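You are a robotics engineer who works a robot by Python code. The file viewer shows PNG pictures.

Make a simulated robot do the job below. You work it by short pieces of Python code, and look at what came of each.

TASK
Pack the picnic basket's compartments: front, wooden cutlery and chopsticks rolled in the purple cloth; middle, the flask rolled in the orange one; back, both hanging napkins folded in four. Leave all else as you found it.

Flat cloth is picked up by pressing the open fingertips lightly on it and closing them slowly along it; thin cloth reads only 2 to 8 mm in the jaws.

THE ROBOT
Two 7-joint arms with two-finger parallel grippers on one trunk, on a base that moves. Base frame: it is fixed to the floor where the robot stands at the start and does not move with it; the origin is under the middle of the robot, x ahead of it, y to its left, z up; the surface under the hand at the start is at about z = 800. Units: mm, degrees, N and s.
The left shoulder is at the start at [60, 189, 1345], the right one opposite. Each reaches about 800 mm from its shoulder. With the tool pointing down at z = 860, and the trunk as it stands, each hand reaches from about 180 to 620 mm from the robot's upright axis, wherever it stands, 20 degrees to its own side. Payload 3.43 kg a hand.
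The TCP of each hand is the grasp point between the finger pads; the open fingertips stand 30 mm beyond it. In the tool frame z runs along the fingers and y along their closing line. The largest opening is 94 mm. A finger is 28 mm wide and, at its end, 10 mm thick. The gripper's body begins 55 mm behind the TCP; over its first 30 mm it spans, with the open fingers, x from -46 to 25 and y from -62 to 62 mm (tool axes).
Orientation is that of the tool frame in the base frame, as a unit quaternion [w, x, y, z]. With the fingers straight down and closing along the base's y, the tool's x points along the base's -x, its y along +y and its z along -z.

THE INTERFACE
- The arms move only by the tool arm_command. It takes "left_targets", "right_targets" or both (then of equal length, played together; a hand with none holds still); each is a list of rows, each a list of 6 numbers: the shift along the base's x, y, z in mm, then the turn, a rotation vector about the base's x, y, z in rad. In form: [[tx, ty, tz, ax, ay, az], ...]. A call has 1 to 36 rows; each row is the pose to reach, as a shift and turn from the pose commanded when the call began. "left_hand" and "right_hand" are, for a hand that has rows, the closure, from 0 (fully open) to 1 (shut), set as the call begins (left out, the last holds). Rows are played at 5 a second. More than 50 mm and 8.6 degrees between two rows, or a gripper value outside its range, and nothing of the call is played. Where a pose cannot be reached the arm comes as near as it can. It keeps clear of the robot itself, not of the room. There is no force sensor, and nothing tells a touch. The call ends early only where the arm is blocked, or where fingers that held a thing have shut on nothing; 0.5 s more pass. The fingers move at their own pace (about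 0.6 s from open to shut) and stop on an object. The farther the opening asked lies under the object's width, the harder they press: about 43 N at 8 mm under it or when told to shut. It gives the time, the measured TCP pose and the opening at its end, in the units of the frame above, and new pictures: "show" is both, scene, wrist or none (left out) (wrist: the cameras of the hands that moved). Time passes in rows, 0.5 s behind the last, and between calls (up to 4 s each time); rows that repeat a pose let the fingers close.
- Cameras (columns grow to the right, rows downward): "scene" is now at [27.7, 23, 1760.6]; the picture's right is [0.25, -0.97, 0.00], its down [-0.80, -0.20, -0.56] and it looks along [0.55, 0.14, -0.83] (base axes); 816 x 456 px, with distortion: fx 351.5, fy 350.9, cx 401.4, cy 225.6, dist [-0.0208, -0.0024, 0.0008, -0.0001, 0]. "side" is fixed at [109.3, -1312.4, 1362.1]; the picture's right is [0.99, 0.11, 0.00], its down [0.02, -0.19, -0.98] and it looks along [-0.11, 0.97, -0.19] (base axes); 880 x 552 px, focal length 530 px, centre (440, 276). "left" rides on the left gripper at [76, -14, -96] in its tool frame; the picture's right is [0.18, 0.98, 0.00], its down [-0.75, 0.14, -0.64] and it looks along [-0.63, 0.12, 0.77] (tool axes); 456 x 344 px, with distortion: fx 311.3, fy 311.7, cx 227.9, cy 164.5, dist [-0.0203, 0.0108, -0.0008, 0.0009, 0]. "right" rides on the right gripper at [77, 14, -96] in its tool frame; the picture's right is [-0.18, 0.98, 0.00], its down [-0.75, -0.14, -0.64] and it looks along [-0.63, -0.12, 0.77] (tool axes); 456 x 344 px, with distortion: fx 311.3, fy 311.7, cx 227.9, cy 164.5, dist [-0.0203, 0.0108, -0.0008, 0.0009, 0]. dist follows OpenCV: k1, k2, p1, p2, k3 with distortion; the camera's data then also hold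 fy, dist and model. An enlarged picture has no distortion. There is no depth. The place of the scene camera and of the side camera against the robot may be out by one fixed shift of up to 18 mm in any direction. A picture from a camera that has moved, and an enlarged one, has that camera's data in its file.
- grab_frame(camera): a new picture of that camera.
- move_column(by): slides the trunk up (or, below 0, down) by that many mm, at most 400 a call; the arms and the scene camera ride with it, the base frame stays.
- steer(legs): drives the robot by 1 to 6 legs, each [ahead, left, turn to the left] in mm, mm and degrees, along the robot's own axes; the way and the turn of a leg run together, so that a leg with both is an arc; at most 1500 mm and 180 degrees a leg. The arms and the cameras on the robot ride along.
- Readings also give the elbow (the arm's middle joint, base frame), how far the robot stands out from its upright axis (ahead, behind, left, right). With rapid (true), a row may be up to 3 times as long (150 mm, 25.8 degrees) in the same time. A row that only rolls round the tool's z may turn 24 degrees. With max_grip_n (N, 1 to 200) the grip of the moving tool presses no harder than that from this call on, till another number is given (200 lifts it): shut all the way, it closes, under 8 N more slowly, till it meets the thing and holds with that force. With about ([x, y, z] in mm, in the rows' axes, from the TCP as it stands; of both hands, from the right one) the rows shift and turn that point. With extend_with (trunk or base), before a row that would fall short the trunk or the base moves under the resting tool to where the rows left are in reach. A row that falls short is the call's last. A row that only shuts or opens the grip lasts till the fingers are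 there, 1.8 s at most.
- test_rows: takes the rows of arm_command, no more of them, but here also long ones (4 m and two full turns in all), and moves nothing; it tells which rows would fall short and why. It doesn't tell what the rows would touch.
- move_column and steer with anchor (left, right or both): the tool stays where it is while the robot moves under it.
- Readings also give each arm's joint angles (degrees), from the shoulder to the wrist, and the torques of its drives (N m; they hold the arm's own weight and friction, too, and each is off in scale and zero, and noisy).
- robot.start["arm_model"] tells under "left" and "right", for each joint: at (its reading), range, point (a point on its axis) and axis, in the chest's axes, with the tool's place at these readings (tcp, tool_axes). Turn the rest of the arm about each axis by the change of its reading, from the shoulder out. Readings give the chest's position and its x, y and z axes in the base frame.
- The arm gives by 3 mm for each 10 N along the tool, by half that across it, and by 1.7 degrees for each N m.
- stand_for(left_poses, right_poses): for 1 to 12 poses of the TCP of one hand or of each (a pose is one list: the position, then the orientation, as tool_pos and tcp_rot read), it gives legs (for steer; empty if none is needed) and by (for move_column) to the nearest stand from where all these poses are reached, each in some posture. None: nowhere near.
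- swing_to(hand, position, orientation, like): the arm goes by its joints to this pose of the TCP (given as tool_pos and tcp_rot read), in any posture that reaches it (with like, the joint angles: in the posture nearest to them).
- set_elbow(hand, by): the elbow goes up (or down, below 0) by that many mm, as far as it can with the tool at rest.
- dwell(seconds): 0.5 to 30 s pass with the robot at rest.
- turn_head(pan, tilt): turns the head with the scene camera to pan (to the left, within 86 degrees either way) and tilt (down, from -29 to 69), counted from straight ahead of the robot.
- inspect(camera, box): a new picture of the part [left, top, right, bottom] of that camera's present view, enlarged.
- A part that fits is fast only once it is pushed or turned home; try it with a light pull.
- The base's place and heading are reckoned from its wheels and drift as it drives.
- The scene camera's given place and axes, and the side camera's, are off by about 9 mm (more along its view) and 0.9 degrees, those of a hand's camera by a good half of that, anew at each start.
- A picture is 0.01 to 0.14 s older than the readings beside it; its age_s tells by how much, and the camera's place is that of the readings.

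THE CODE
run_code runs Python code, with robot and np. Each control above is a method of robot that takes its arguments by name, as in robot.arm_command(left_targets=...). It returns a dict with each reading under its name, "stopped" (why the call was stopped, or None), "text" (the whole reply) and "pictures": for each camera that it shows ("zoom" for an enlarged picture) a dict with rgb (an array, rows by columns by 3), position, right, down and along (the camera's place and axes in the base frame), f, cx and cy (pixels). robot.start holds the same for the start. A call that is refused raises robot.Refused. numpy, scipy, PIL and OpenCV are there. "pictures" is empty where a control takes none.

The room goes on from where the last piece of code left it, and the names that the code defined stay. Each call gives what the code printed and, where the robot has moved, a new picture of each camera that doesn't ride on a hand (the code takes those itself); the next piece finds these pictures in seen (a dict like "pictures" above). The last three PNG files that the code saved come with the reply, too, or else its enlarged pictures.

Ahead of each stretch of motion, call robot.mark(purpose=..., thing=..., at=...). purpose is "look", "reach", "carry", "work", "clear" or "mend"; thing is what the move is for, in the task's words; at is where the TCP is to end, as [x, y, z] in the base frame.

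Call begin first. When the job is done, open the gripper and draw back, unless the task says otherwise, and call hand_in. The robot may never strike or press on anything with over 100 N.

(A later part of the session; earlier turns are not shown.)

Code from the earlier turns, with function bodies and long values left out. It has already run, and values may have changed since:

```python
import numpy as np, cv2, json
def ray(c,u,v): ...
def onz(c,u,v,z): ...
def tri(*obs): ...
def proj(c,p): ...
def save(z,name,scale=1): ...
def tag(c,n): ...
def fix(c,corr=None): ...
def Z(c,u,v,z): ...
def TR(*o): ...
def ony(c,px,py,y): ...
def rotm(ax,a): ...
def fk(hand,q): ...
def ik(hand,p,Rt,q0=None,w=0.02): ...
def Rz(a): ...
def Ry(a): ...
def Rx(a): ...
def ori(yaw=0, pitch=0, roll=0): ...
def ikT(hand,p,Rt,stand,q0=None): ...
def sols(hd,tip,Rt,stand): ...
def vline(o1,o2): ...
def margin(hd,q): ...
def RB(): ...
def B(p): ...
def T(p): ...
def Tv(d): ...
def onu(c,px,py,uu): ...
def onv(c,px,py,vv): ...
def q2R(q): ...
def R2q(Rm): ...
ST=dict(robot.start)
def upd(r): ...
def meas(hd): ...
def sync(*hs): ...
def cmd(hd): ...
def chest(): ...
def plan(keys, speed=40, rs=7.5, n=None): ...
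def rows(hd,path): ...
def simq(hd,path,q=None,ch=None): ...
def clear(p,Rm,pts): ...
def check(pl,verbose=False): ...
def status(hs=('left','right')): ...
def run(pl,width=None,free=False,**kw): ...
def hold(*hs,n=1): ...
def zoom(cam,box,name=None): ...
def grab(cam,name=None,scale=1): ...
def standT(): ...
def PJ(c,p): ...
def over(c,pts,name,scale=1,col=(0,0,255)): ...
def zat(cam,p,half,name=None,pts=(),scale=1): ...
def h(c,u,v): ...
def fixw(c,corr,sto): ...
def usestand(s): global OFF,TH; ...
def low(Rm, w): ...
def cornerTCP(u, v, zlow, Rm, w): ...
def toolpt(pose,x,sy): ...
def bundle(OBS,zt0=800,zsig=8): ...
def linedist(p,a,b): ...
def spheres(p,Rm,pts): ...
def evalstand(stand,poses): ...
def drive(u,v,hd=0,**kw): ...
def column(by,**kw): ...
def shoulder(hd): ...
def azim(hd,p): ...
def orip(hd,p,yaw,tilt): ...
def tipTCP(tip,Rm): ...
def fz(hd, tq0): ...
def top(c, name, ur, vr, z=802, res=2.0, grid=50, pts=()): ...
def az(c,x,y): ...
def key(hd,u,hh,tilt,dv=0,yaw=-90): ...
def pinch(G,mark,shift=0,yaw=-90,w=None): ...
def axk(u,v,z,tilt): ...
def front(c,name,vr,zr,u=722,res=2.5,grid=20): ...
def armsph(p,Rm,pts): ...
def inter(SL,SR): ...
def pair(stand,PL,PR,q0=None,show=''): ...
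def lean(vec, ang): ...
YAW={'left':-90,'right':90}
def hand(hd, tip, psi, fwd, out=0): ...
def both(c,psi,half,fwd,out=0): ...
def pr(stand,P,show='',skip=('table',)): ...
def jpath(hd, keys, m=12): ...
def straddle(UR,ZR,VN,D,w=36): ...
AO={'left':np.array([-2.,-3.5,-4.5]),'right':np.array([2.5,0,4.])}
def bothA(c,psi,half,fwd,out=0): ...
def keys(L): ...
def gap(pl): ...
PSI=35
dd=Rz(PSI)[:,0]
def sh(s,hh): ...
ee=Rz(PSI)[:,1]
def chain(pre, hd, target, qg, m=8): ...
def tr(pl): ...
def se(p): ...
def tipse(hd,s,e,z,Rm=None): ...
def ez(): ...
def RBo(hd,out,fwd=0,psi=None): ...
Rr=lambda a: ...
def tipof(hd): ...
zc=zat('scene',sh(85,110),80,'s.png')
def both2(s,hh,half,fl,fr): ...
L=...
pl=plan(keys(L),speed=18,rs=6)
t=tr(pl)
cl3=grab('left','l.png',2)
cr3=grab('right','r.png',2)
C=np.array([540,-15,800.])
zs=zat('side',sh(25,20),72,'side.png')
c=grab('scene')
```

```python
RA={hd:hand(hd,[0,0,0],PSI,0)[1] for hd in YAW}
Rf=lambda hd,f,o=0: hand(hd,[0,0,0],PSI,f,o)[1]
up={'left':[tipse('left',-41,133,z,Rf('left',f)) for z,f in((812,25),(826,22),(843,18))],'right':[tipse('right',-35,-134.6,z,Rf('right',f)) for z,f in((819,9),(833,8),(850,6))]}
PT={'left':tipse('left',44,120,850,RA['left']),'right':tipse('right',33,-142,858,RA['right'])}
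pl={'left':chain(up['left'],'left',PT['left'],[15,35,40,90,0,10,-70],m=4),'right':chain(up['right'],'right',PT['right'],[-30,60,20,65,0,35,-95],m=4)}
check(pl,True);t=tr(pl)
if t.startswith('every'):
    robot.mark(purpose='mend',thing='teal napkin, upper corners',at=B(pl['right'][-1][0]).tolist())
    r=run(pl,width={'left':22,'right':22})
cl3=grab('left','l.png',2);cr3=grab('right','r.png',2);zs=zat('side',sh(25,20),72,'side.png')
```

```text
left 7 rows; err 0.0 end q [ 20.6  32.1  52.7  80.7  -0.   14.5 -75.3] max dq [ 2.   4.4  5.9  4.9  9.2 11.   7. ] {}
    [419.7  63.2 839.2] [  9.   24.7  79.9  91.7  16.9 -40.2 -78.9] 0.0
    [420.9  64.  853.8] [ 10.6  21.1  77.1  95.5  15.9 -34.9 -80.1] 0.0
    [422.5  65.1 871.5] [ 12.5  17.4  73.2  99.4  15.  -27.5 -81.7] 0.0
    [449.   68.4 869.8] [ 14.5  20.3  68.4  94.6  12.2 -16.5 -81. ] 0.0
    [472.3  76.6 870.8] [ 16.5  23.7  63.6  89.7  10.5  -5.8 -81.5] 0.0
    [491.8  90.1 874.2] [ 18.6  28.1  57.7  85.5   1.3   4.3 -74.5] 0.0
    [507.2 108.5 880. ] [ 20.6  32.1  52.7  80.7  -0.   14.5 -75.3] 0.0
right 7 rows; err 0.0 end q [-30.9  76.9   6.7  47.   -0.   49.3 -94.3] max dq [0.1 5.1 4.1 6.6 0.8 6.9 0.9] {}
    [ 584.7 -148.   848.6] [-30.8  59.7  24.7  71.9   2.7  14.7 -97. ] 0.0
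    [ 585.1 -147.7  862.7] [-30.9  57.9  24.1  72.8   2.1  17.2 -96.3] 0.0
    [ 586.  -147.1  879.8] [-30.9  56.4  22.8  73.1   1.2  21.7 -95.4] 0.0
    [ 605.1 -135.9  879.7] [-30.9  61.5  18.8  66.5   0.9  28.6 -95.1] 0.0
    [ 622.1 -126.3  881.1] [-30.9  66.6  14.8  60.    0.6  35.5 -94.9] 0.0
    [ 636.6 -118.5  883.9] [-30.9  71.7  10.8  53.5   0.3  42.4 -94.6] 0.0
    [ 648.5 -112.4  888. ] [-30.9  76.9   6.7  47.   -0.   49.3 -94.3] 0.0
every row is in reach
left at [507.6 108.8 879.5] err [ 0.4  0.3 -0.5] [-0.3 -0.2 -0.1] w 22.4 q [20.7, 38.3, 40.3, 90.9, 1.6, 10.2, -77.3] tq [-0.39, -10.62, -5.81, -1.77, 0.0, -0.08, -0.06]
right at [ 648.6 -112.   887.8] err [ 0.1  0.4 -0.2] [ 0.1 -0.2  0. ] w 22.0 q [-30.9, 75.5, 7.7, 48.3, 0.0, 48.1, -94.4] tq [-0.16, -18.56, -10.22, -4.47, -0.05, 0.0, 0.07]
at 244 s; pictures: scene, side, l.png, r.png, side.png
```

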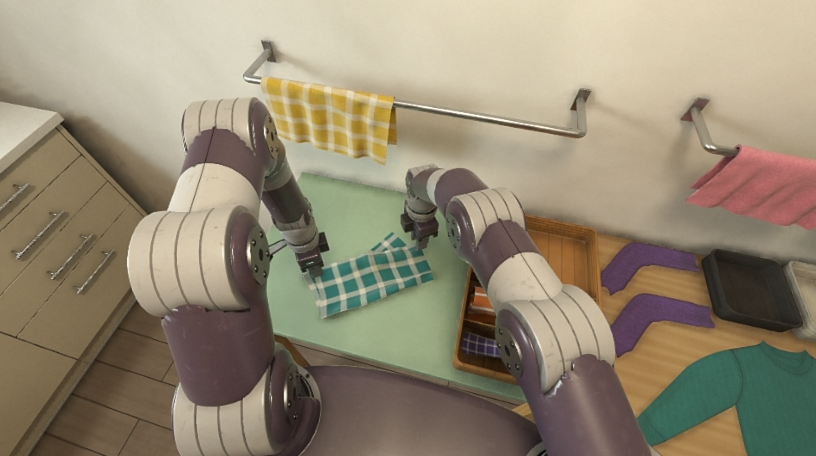

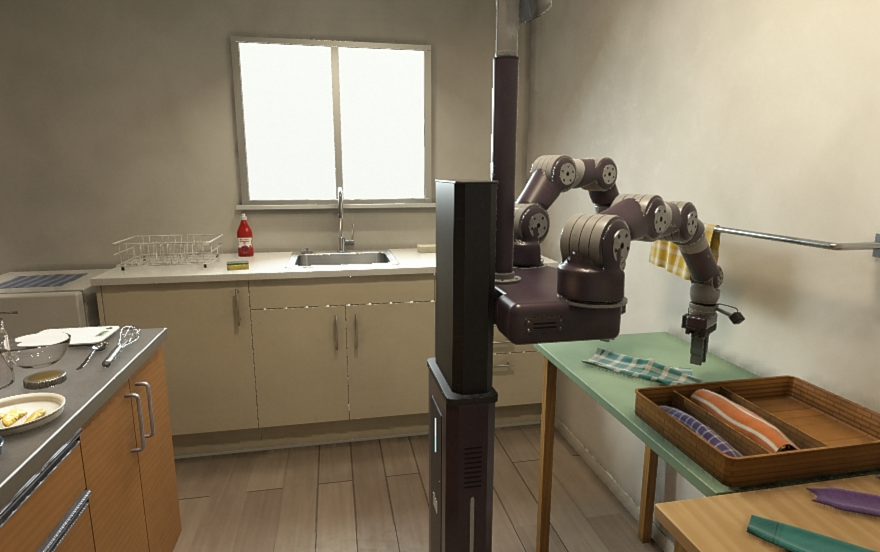

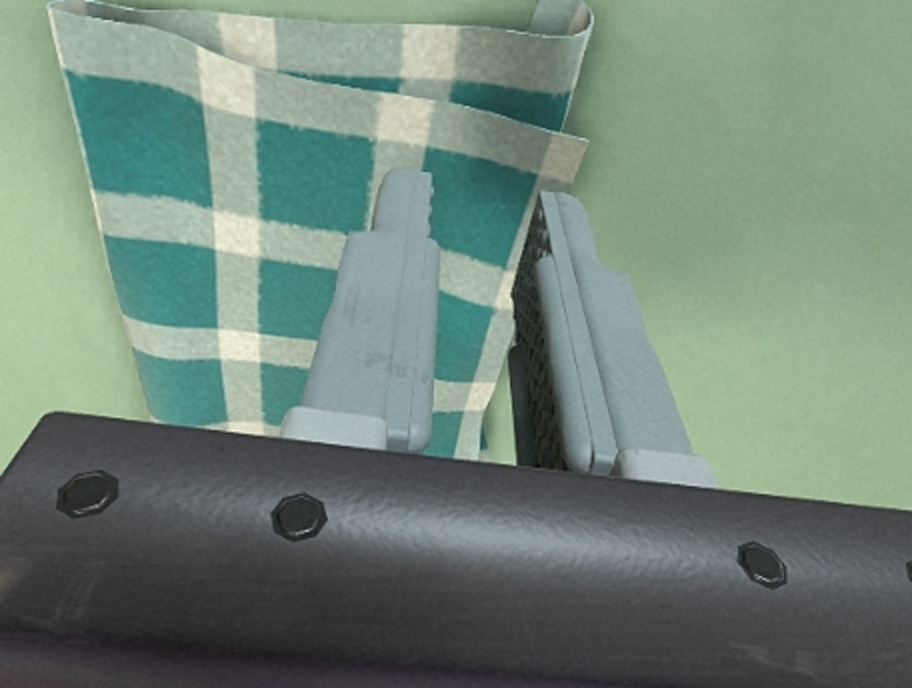

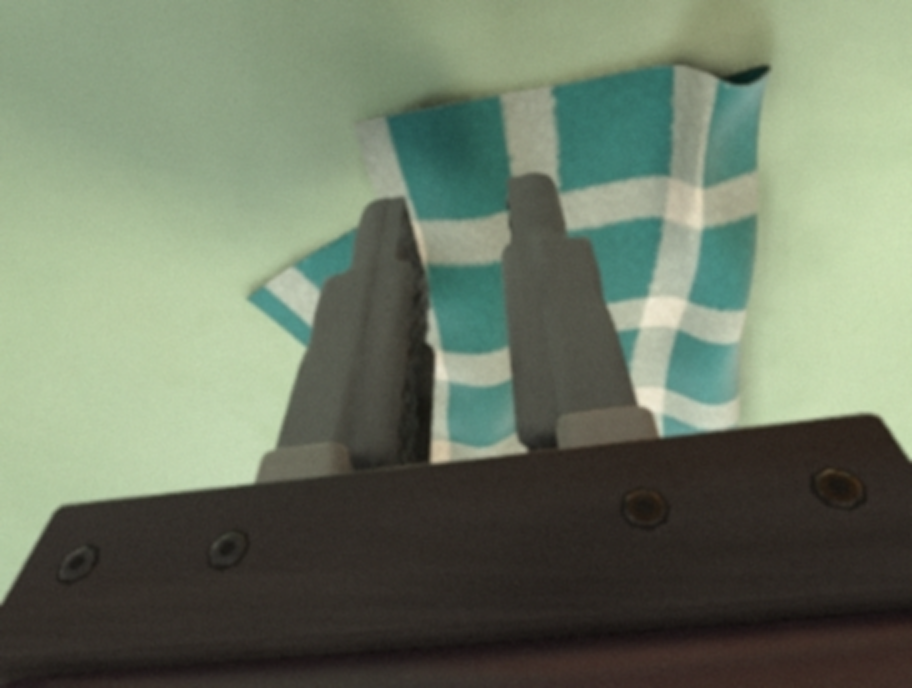

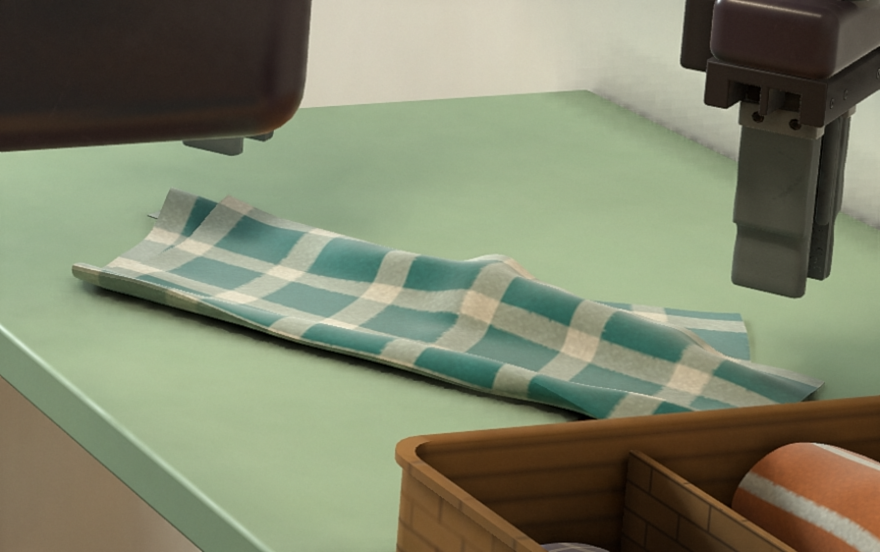

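```python
print('L corner',se(TR(h(cl3,588,139),(zs,224,193))[0]),[se(Z(*h(cl3,588,139),z_)) for z_ in(805,812,818)])
print('L h6',[se(Z(*h(cl3,x,y),803)) for x,y in((435,100),(383,94))],'free edge',se(Z(*h(cl3,515,290),812)))
print('R corner',se(Z(*h(cr3,357,124),806)),'h6',[se(Z(*h(cr3,x,y),808)) for x,y in((500,96),(554,86))],'free',se(Z(*h(cr3,380,195),806)))
print('R lower edge',se(Z(*h(cr3,248,296),805)),se(Z(*h(cr3,352,232),805)))
```

```text
L corner [ 72.7 132.9 815.8] [array([ 75. , 130.1, 805. ]), array([ 72.9, 132.7, 812. ]), array([ 71.2, 135. , 818. ])]
L h6 [array([ 31. , 132.8, 803. ]), array([ 16.8, 132. , 803. ])] free edge [ 65.3  80.2 812. ]
R corner [  63.7 -155.7  806. ] h6 [array([  20.6, -156.9,  808. ]), array([   5.2, -156.9,  808. ])] free [  63.1 -131.9  806. ]
R lower edge [ 122.2 -100.5  805. ] [  76.3 -119.7  805. ]
at 244 s; pictures: none, as the robot has not moved
```

```python
K={'left':[tipse('left',40,118,z,RA['left']) for z in(840,824,810,802,798.5,796.8)],'right':[tipse('right',32,-141,z,RA['right']) for z in(848,832,817,808,804.5,802.8)]}
t=tr(K);print(t)
if t.startswith('every'):
    robot.mark(purpose='mend',thing='teal napkin, upper corners',at=B(K['right'][-1][0]).tolist())
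    r=run(K,width={'left':40,'right':40});print(ez())
    if min(ez().values())>0.9: r=run(hold('left','right',n=7),width={'left':0,'right':0},max_grip_n=7.5)
cl3=grab('left','l.png',2);cr3=grab('right','r.png',2)
```

```text
every row is in reach
left at [504.4 104.4 828.3] err [-0.7 -0.2  1.5] [-0.2 -0.3 -0.1] w 40.3 q [20.1, 47.4, 41.7, 84.3, 2.4, 6.3, -77.5] tq [-1.04, -8.52, -4.42, -1.04, 0.02, 0.06, -0.03]
right at [ 647.3 -111.7  836. ] err [0.2 0.4 3.2] [ 0.2 -0.3  0. ] w 40.3 q [-31.0, 86.3, 5.3, 39.8, 0.0, 48.2, -94.4] tq [0.1, -15.5, -8.47, -3.83, -0.01, 0.1, -0.01]
{'left': 1.5, 'right': 3.2}
left at [504.4 103.7 829. ] err [-0.7 -0.9  2.2] [-0.  -0.3  0.1] w 8.4 q [20.0, 47.3, 41.6, 84.5, 1.4, 6.2, -76.1] tq [-0.2, -8.94, -4.69, -1.16, 0.07, -0.14, -0.06]
right at [ 647.2 -111.7  836. ] err [0.1 0.5 3.2] [ 0.3 -0.4 -0.1] w 11.4 q [-31.0, 86.1, 5.5, 40.0, 0.2, 47.8, -94.3] tq [0.04, -15.07, -7.95, -2.9, -0.1, 0.05, 0.06]
at 249 s; pictures: scene, side, l.png, r.png
```

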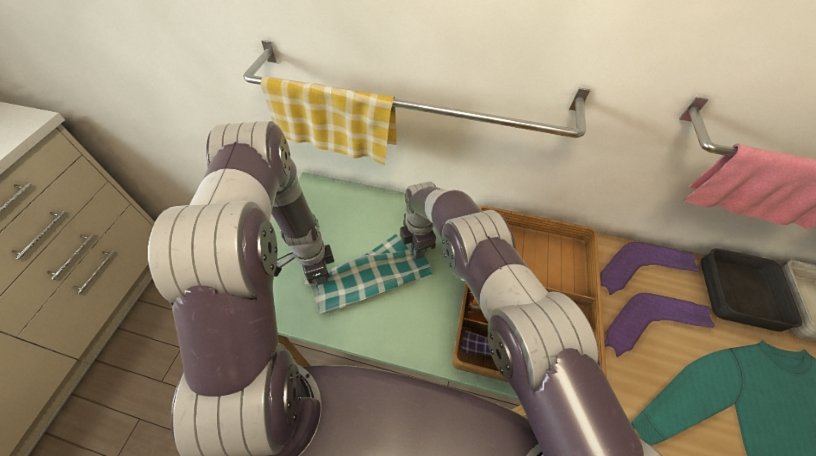

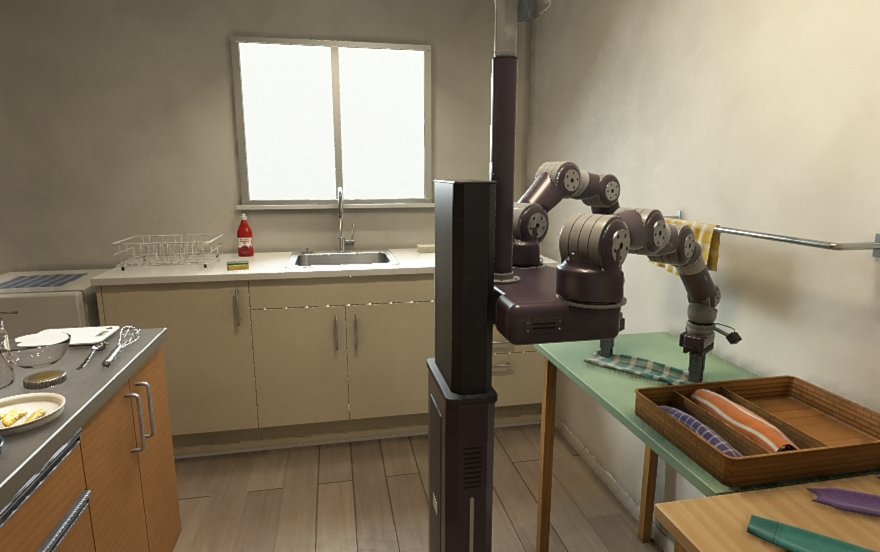

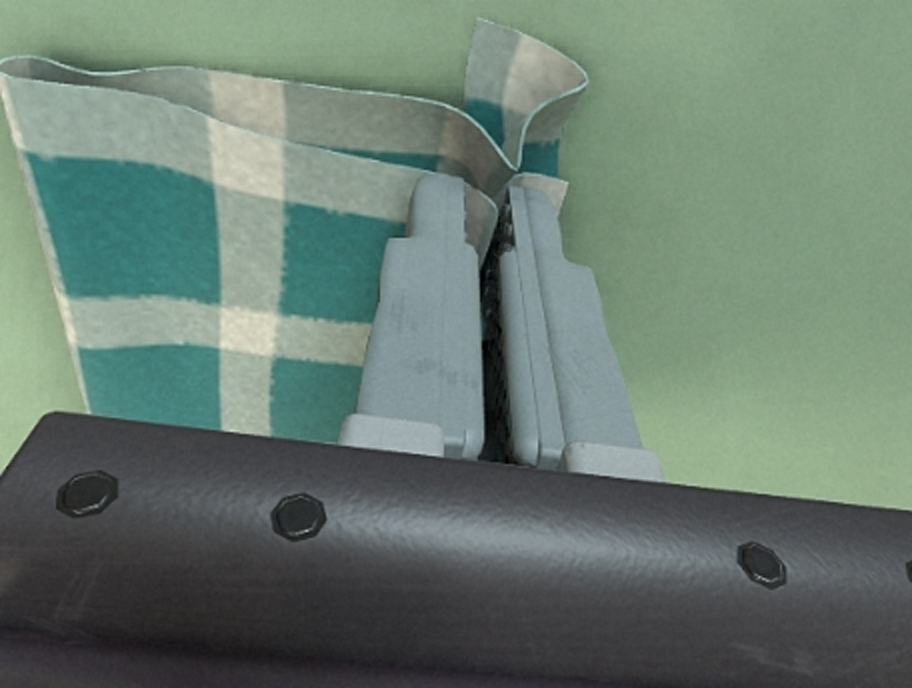

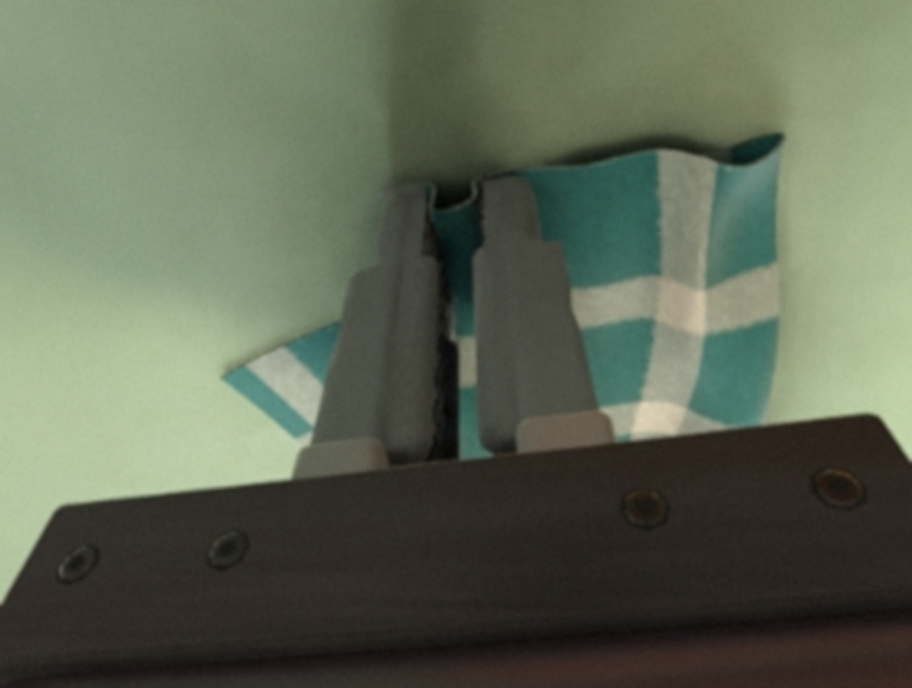

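```python
robot.mark(purpose='mend',thing='teal napkin, upper left corner',at=B(cmd('left')[0]).tolist())
Rp=lambda hd,psi,f=0,o=0: hand(hd,[0,0,0],psi,f,o)[1]
r=run({'left':[tipse('left',40,118,797.5,RA['left'])]*2,'right':[tipse('right',32,-141,z,RA['right']) for z in(805.5,807)]},width={'left':34,'right':0},max_grip_n=22)
K={'left':[tipse('left',40,118,812,RA['left']),tipse('left',40,118,830,RA['left'])]}
r=run(K)
Kk=[tipse('left',40+16*f,118-9*f,830+8*min(1,2*f),Rp('left',PSI-87*f)) for f in np.linspace(0,1,12)[1:]]
t=tr({'left':Kk});print(t)
if t.startswith('every'): r=run({'left':Kk})
cl3=grab('left','l.png',2);cr3=grab('right','r.png',2);zs=zat('side',sh(25,20),72,'side.png')
```

```text
left at [505.4 104.2 828.5] err [ 0.4 -0.4  1. ] [-0.1 -0.2 -0.1] w 34.2 q [20.0, 47.3, 41.6, 84.5, 1.2, 6.4, -76.1] tq [-0.3, -9.39, -5.11, -1.86, 0.09, -0.15, -0.14]
right at [ 647.3 -112.2  837.2] err [ 0.2 -0.1  0.2] [ 0.4 -0.3 -0.1] w 10.3 q [-30.9, 85.2, 6.0, 40.9, 0.1, 47.4, -94.3] tq [-0.08, -18.27, -9.97, -4.24, -0.08, 0.02, 0.08]
left at [504.7 104.1 859.2] err [-0.3 -0.6 -0.8] [-0.1 -0.2 -0.1] w 34.2 q [20.1, 41.4, 41.4, 88.8, 1.3, 8.1, -76.3] tq [-0.42, -10.16, -5.88, -1.76, 0.07, 0.07, -0.09]
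every row is in reach
left at [523.5 106.4 867.3] err [ 0.2 -0.  -0.7] [-0.3  0.4 -0.2] w 34.2 q [19.4, 41.9, 39.9, 85.6, 0.8, 12.9, -162.2] tq [-0.28, -10.71, -6.08, -2.01, 0.11, -0.08, -0.02]
at 253 s; pictures: scene, side, l.png, r.png, side.png
```

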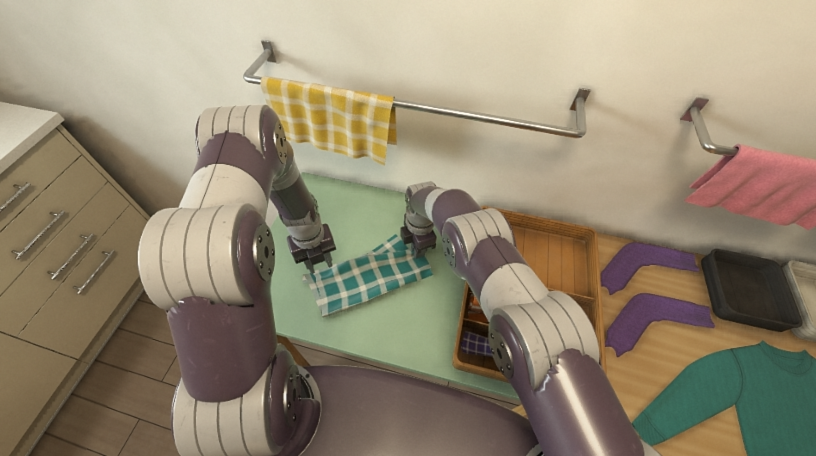

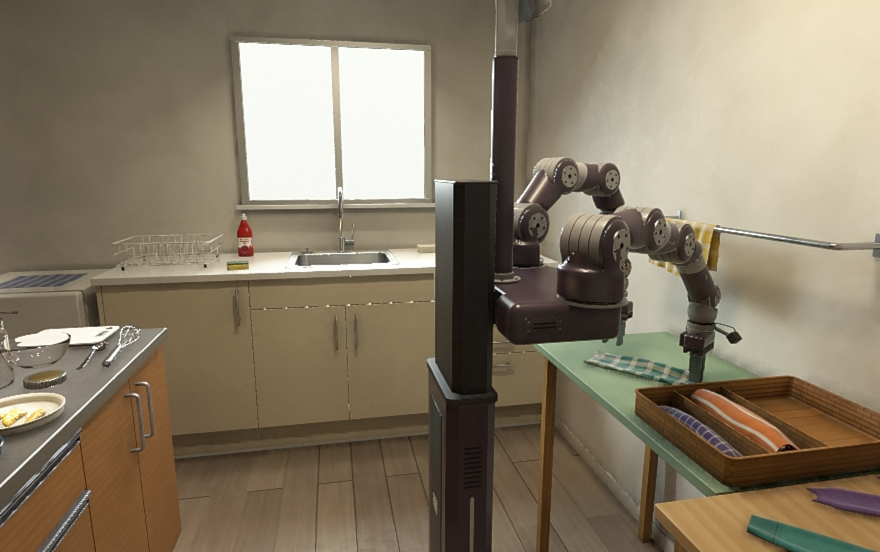

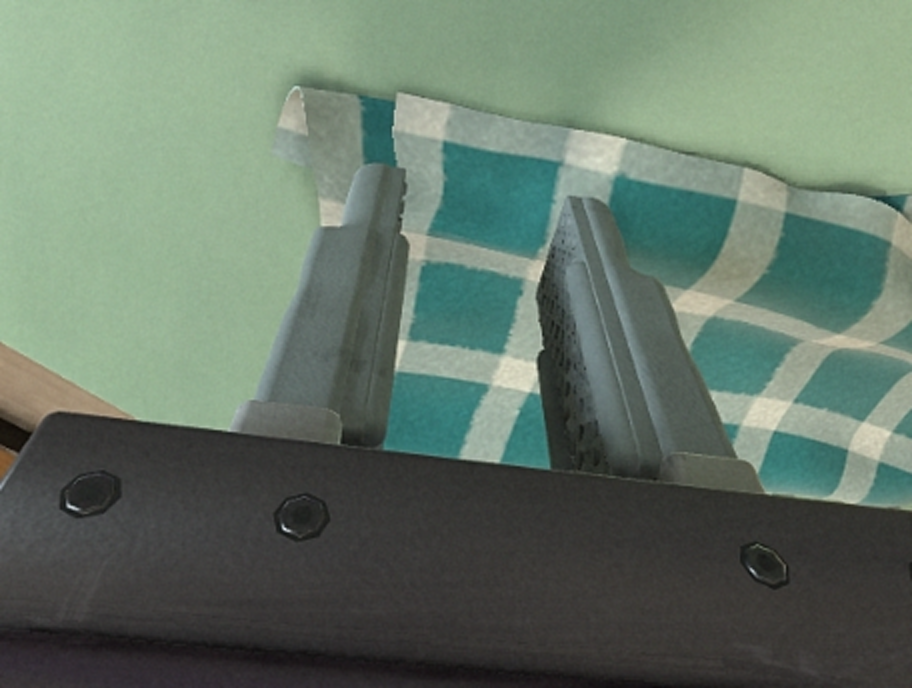

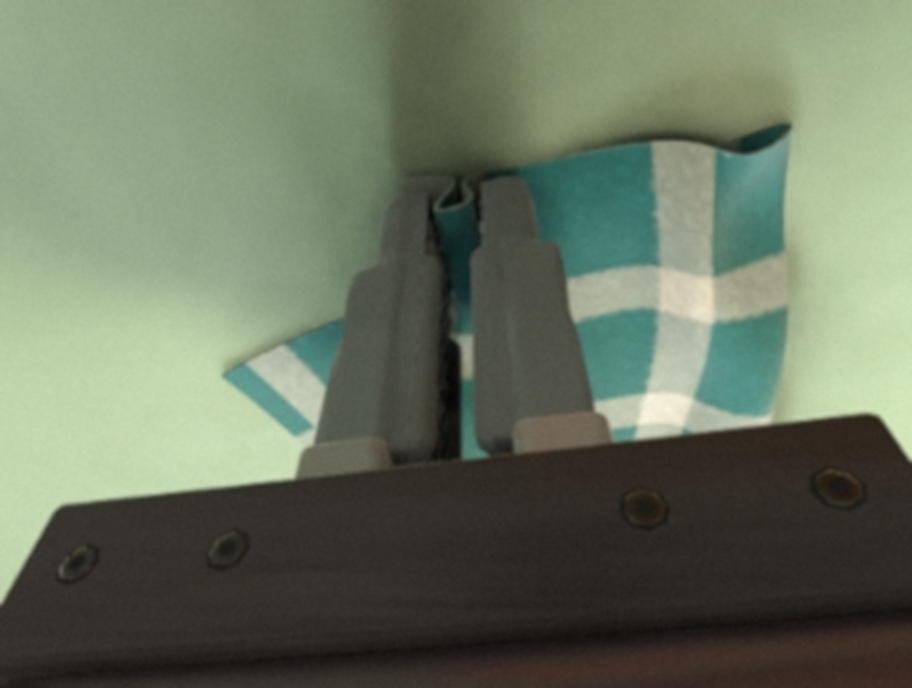

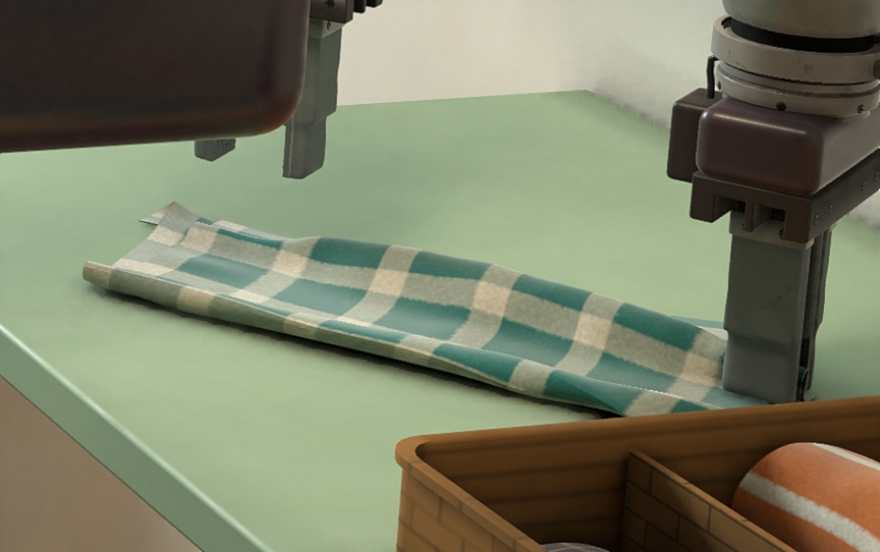

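```python
pc=se(Z(*h(cl3,397,92),804));print(pc,se(TR(h(cl3,397,92),(zs,219,220))[0]),se(Z(*h(cl3,600,134),806)),se(Z(*h(cl3,400,170),808)))
RL=cmd('left')[1]
s0=pc[0]-16;e0=pc[1]-9-17
K={'left':[tipse('left',s0,e0,z,RL) for z in(828,814,804,799,797.3)]}
t=tr(K);print(t,s0,e0)
if t.startswith('every'):
    r=run(K);print(ez())
cl3=grab('left','l.png',2)
```

```text
[ 70.8 133.  804. ] [ 70.5 132.7 802.7] [ 72.5  80.2 806. ] [ 52.2 128.9 808. ]
every row is in reach 54.8 107.0
left at [523.5 103.5 828.6] err [ 0.  -0.5  1.3] [-0.2 -0.  -0.2] w 34.2 q [19.1, 48.8, 40.6, 80.6, 1.3, 9.8, -162.3] tq [0.08, -9.45, -4.89, -1.64, -0.04, -0.05, -0.07]
{'left': 1.3, 'right': 0.3}
at 255 s; pictures: scene, side, l.png
```

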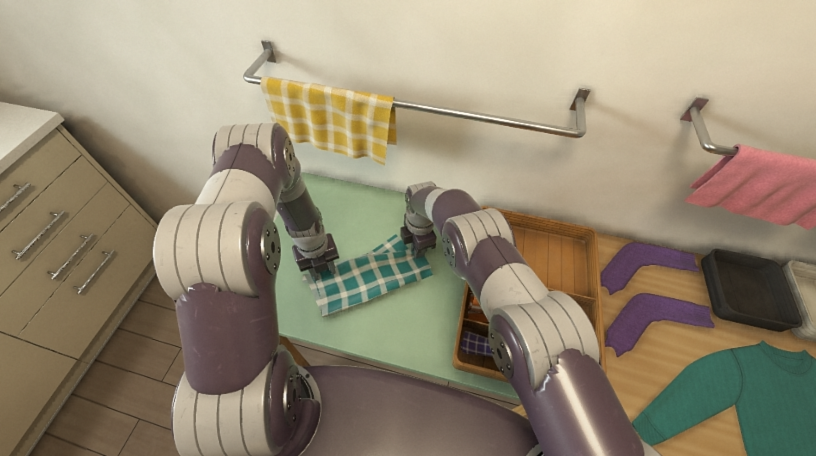

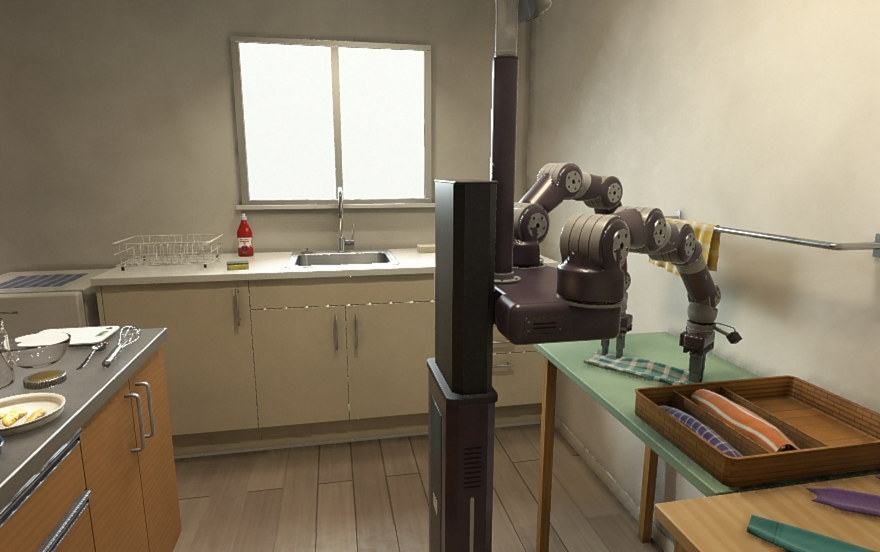

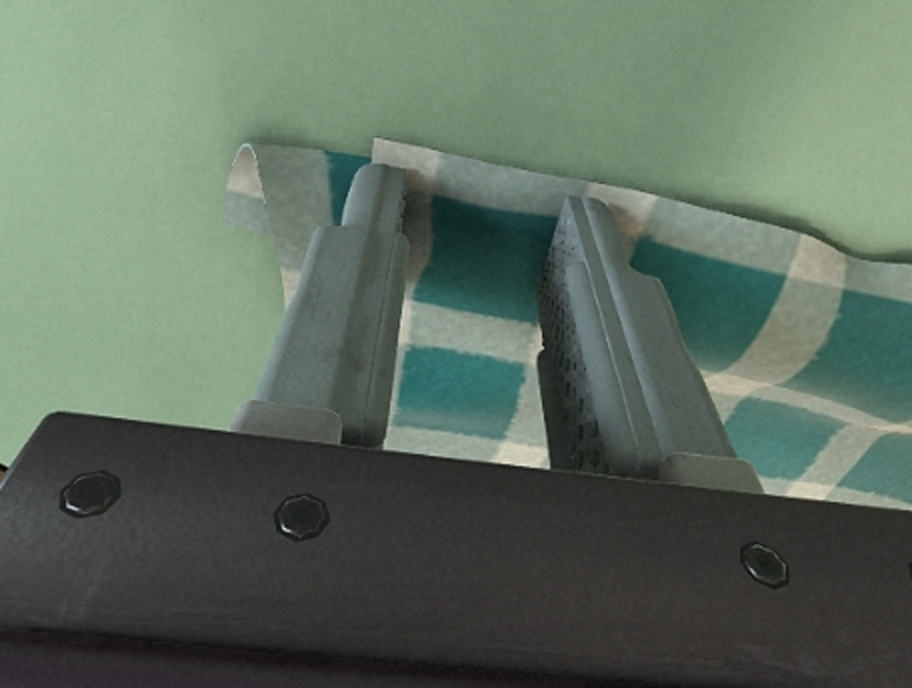

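```python
r=run(hold('left',n=6),width={'left':0},max_grip_n=7.5)
cl3=grab('left','l0.png',2)
if ST['left_width']>1:
    K={'left':[tipse('left',s0,e0+de,z,RL) for de,z in((0,800),(2,810),(5,826),(8,840))],'right':[tipse('right',32,-141+de,z,RA['right']) for de,z in((0,809),(3,818),(7,834),(11,848))]}
    t=tr(K);print(t)
    if t.startswith('every'): r=run(K,width={'left':0,'right':0},max_grip_n=22)
cl3=grab('left','l.png',2);zs=zat('side',sh(25,20),72,'side.png')
```

```text
left at [524.6 102.7 828.4] err [ 1.1 -1.3  1.1] [-0.6 -0.1 -0.2] w 6.5 q [19.1, 48.9, 40.5, 80.5, 3.4, 10.1, -164.4] tq [1.21, -9.02, -4.46, -1.0, -0.1, 0.04, -0.07]
every row is in reach
left at [519.7 110.2 869.7] err [ 0.8 -0.5 -0.3] [-0.3 -0.2 -0.2] w 2.3 q [20.3, 41.0, 40.3, 86.4, 1.7, 12.1, -163.8] tq [0.73, -9.91, -6.1, -1.9, -0.18, 0.18, -0.06]
right at [ 639.8 -102.2  877.9] err [-1.   1.  -0.1] [ 0.4 -0.2 -0.1] w 10.3 q [-32.2, 76.4, 8.3, 47.6, 0.3, 47.1, -93.2] tq [2.27, -18.02, -10.92, -4.91, -0.66, 0.12, 0.01]
at 259 s; pictures: scene, side, l0.png, l.png, side.png
```

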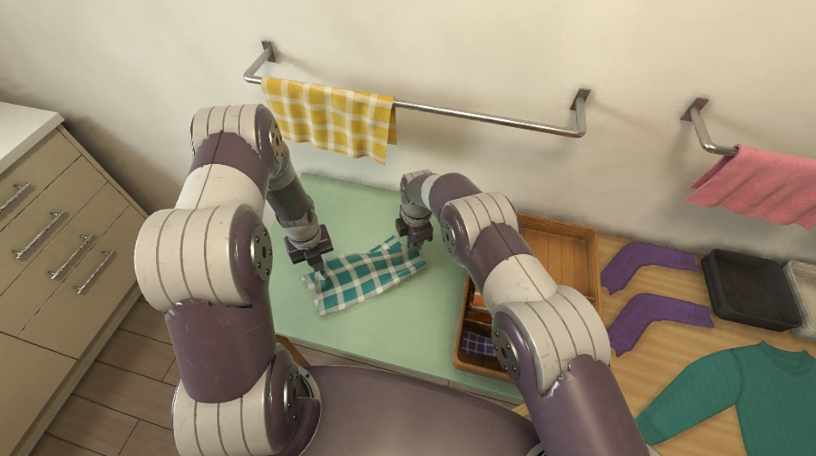

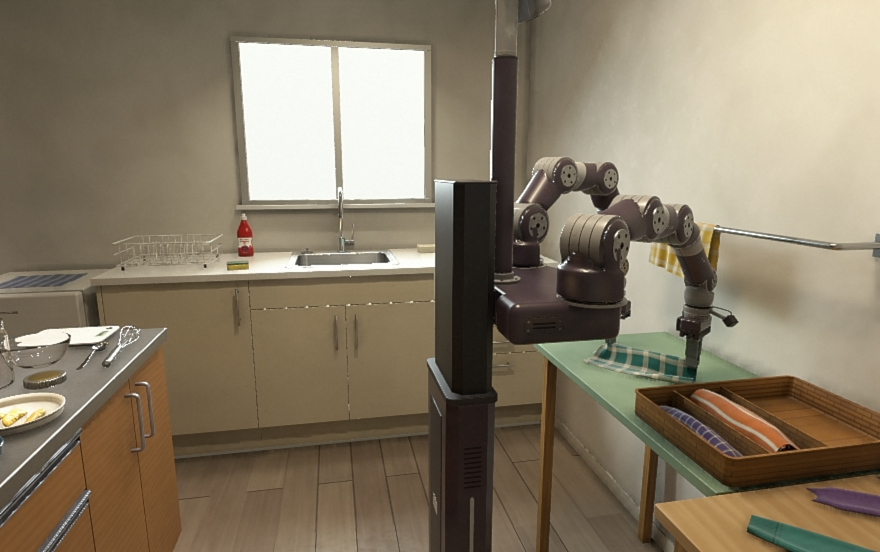

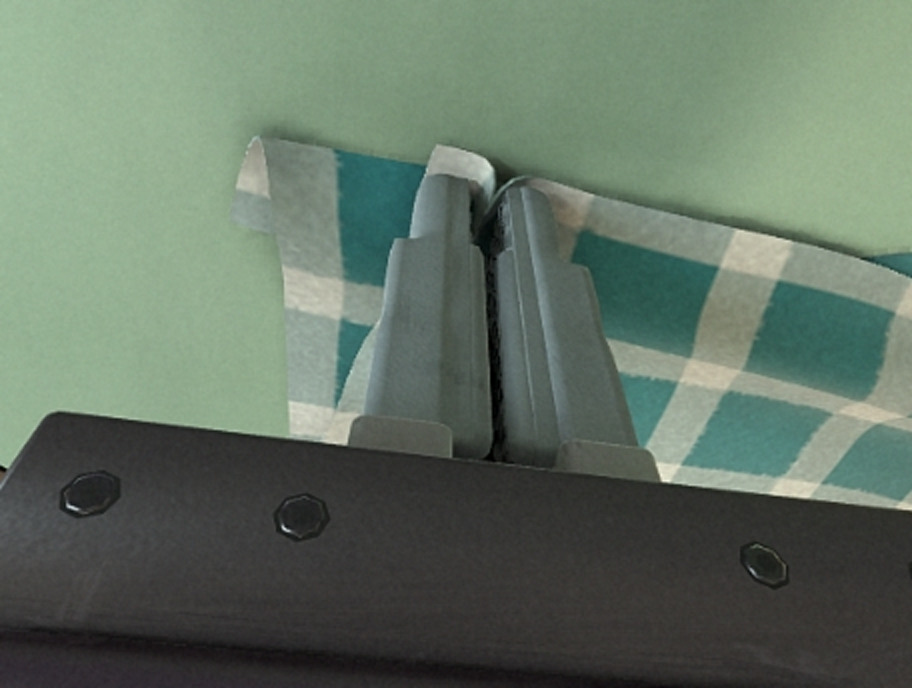

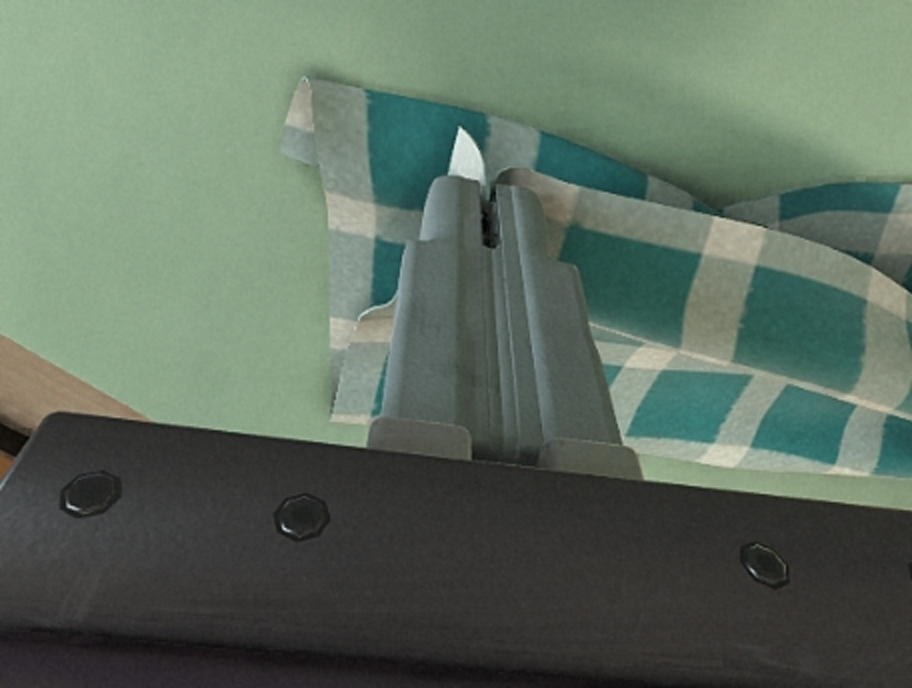

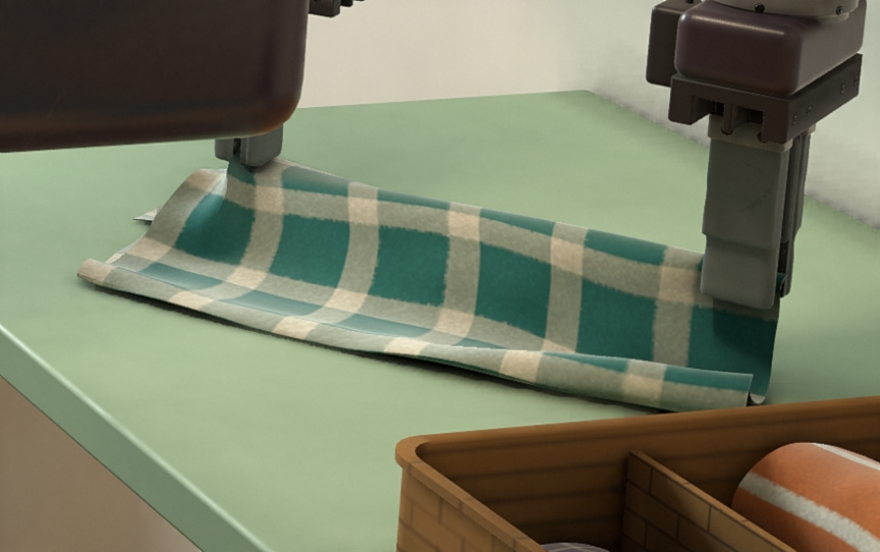

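```python
def dl(s,hh,tilt,e=106):
    t=C+s*dd+e*ee+[0,0,hh]+AO['left'];a=azim('left',t);Rm=Rz(a)@Ry(-tilt)@Rz(-a)@RL;return (tipTCP(t,Rm),Rm)
def dr(s,hh,f,e=-133.5):
    t=C+s*dd+e*ee+[0,0,hh]+AO['right'];Rm=Rf('right',f);return (tipTCP(t,Rm),Rm)
print(se(tipof('left')-AO['left']),se(tipof('right')-AO['right']))
Lup={'left':[dl(45,110,2,111),dl(50,200,10,107),dl(88,296,24)],'right':[dr(28,98,8,-128),dr(42,180,22,-132),dr(88,274,40)]}
pl=plan(Lup,speed=28,rs=6);check(pl,True);gap(pl)
Ld={'left':Lup['left']+[dl(72,272,20),dl(0,200,5),dl(-88,108,0),dl(-55,95,0),dl(-10,62,0),dl(25,32,0),dl(44,12,0)],'right':Lup['right']+[dr(72,250,36),dr(0,178,20),dr(-88,86,0),dr(-62,76,0),dr(-24,50,0),dr(6,28,0),dr(22,12,0)]}
p2=plan(Ld,speed=30,rs=7);check(p2)
```

```text
[ 58.4 116.7 844.5] [  30.  -128.6  844. ]
left 11 rows; err 0.0 end q [  19.8   -2.4   32.8  112.7   -0.1   12.9 -161.4] max dq [0.7 5.5 1.4 4.4 1.8 1.1 2.3] {}
    [516.1 106.9 883.9] [  19.8   38.1   40.6   88.8   -0.1   12.  -161.5] 0.0
    [512.  101.  909.4] [  19.1   32.6   40.7   93.3   -0.1   12.2 -160.8] 0.0
    [510.2  97.9 935.1] [  18.7   27.7   40.1   96.9   -0.1   13.3 -160.4] 0.0
    [510.4  97.1 961.3] [  18.6   22.4   39.8  100.6   -0.1   12.9 -160.3] 0.0
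    [511.1  96.5 987.8] [  18.5   17.3   39.   104.    -0.1   13.  -160.2] 0.0
    [ 512.1   96.2 1014. ] [  18.4   12.5   37.9  106.9   -0.1   13.6 -160. ] 0.0
    [ 514.    96.8 1039.6] [  18.3    7.8   36.9  109.7   -0.6   13.4 -159.5] 0.0
    [ 519.   100.2 1064.8] [  18.5    3.7   35.8  111.7   -1.1   12.9 -159.3] 0.0
    [ 526.6  106.  1089.6] [  19.     0.5   34.5  112.6   -1.    12.8 -159.8] 0.0
    [ 533.9  111.7 1109.2] [  19.5   -1.5   33.3  112.8   -0.5   12.9 -160.8] 0.0
    [ 537.8  114.7 1118.9] [  19.8   -2.4   32.8  112.7   -0.1   12.9 -161.4] 0.0
right 11 rows; err 0.0 end q [ -30.9   28.8   28.6   76.    23.3    7.1 -116.5] max dq [0.3 7.2 3.1 6.7 5.2 5.8 5.1] {'rail': 31}
    [ 638.8 -104.1  889.1] [-32.1  73.    9.8  50.8   0.1  44.7 -93.2] 0.0
    [ 636.3 -105.6  909.8] [-32.1  65.8  12.9  57.5   0.4  38.9 -93.5] 0.0
    [ 635.4 -106.2  931.4] [-32.   59.9  15.   62.8   0.8  34.3 -93.9] 0.0
    [ 636.3 -106.1  954.1] [-31.8  54.   17.   67.9   1.5  29.  -94.6] 0.0
    [ 638.6 -105.9  977.8] [-31.6  48.7  18.5  72.1   2.4  24.5 -95.7] 0.0
    [ 641.9 -105.6 1001.6] [-31.3  44.1  19.7  75.6   3.9  20.4 -97.3] 0.0
    [ 646.  -104.7 1025.3] [-31.   39.7  20.8  78.6   6.3  16.2 -99.9] 0.0
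    [ 652.9 -100.7 1048.9] [ -30.9   36.1   22.    80.2   10.    12.4 -103.6] 0.0
    [ 662.1  -94.3 1072.5] [ -30.8   33.    23.8   79.8   15.2    9.5 -108.6] 0.0
    [ 670.8  -88.2 1091.5] [ -30.9   30.3   26.6   77.7   20.4    7.8 -113.7] 0.0
    [ 675.4  -84.9 1101. ] [ -30.9   28.8   28.6   76.    23.3    7.1 -116.5] 0.0
every row is in reach
gap [141 139 137 138 139 141 144 146 147 149 150]
left 24 rows; err 0.0 end q [  17.9   43.    47.6   79.5   -0.2    9.8 -159.5] max dq [3.1 6.1 6.9 6.1 4.9 5.4 8. ] {}
right 24 rows; err 0.0 end q [-31.6  80.8   9.3  43.8   0.   46.  -93.7] max dq [0.3 7.8 5.9 7.3 8.9 6.3 8.7] {'rail': 30}
every row is in reach
at 259 s; pictures: scene, side
```

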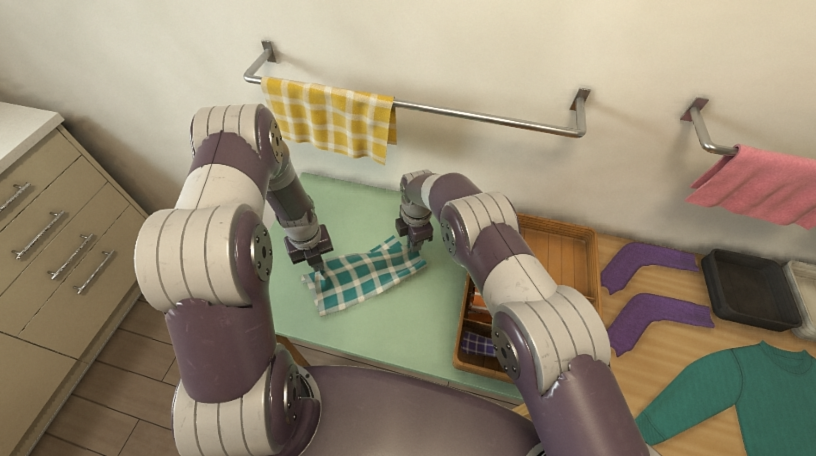

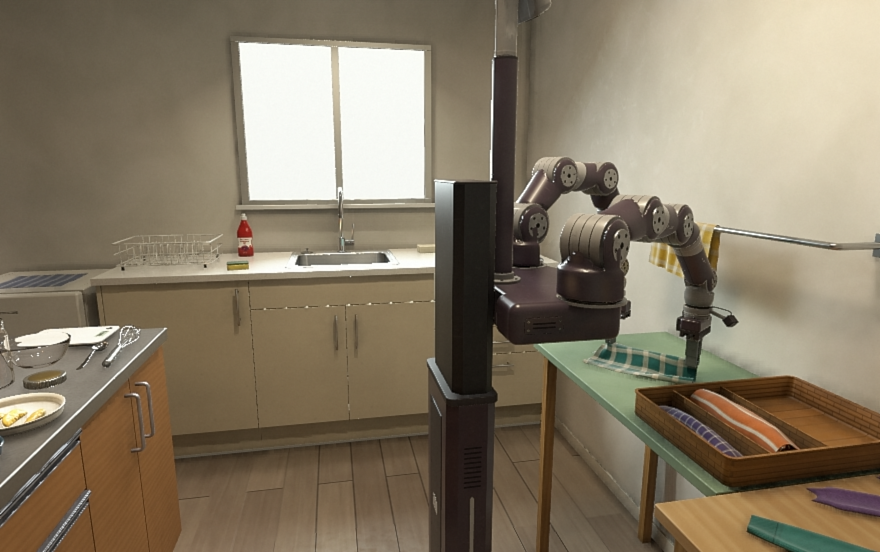

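```python
Lup={'left':[dl(45,110,2,111),dl(50,200,10,108),dl(86,298,22,107)],'right':[dr(28,98,7,-128),dr(42,180,19,-132),dr(86,276,35)]}
pl=plan(Lup,speed=28,rs=6);check(pl);t=tr(pl)
if t.startswith('every'):
    robot.mark(purpose='mend',thing='teal napkin, first fold',at=B(pl['right'][-1][0]).tolist())
    r=run(pl)
zs=zat('side',sh(85,140),105,'side.png');zc=zat('scene',sh(85,130),100,'s.png')
```

```text
left 11 rows; err 0.0 end q [  19.9   -1.8   31.7  111.8   -0.1   16.2 -161.5] max dq [0.7 5.5 1.6 4.5 1.8 1.1 2.3] {}
right 11 rows; err 0.0 end q [ -31.    34.1   18.6   78.2    9.9   14.3 -103.1] max dq [0.3 6.8 2.8 6.3 1.8 5.  1.7] {'yellow': 57, 'rail': 23}
every row is in reach
left at [ 536.8  114.3 1121.3] err [ 0.3 -0.4 -0. ] [-0.3  0.2 -0.2] w 2.3 q [19.9, -1.8, 31.7, 111.6, 0.9, 16.7, -162.6] tq [-0.14, -6.11, -6.26, -4.12, -0.03, -0.44, -0.04]
right at [ 675.2  -84.  1105.2] err [-0.2  0.9  0.6] [ 0.1 -0.3  0.1] w 10.3 q [-31.1, 33.1, 19.9, 77.9, 10.2, 13.9, -103.5] tq [0.79, -14.72, -10.47, -5.61, 0.06, -0.75, 0.03]
at 264 s; pictures: scene, side, side.png, s.png
```

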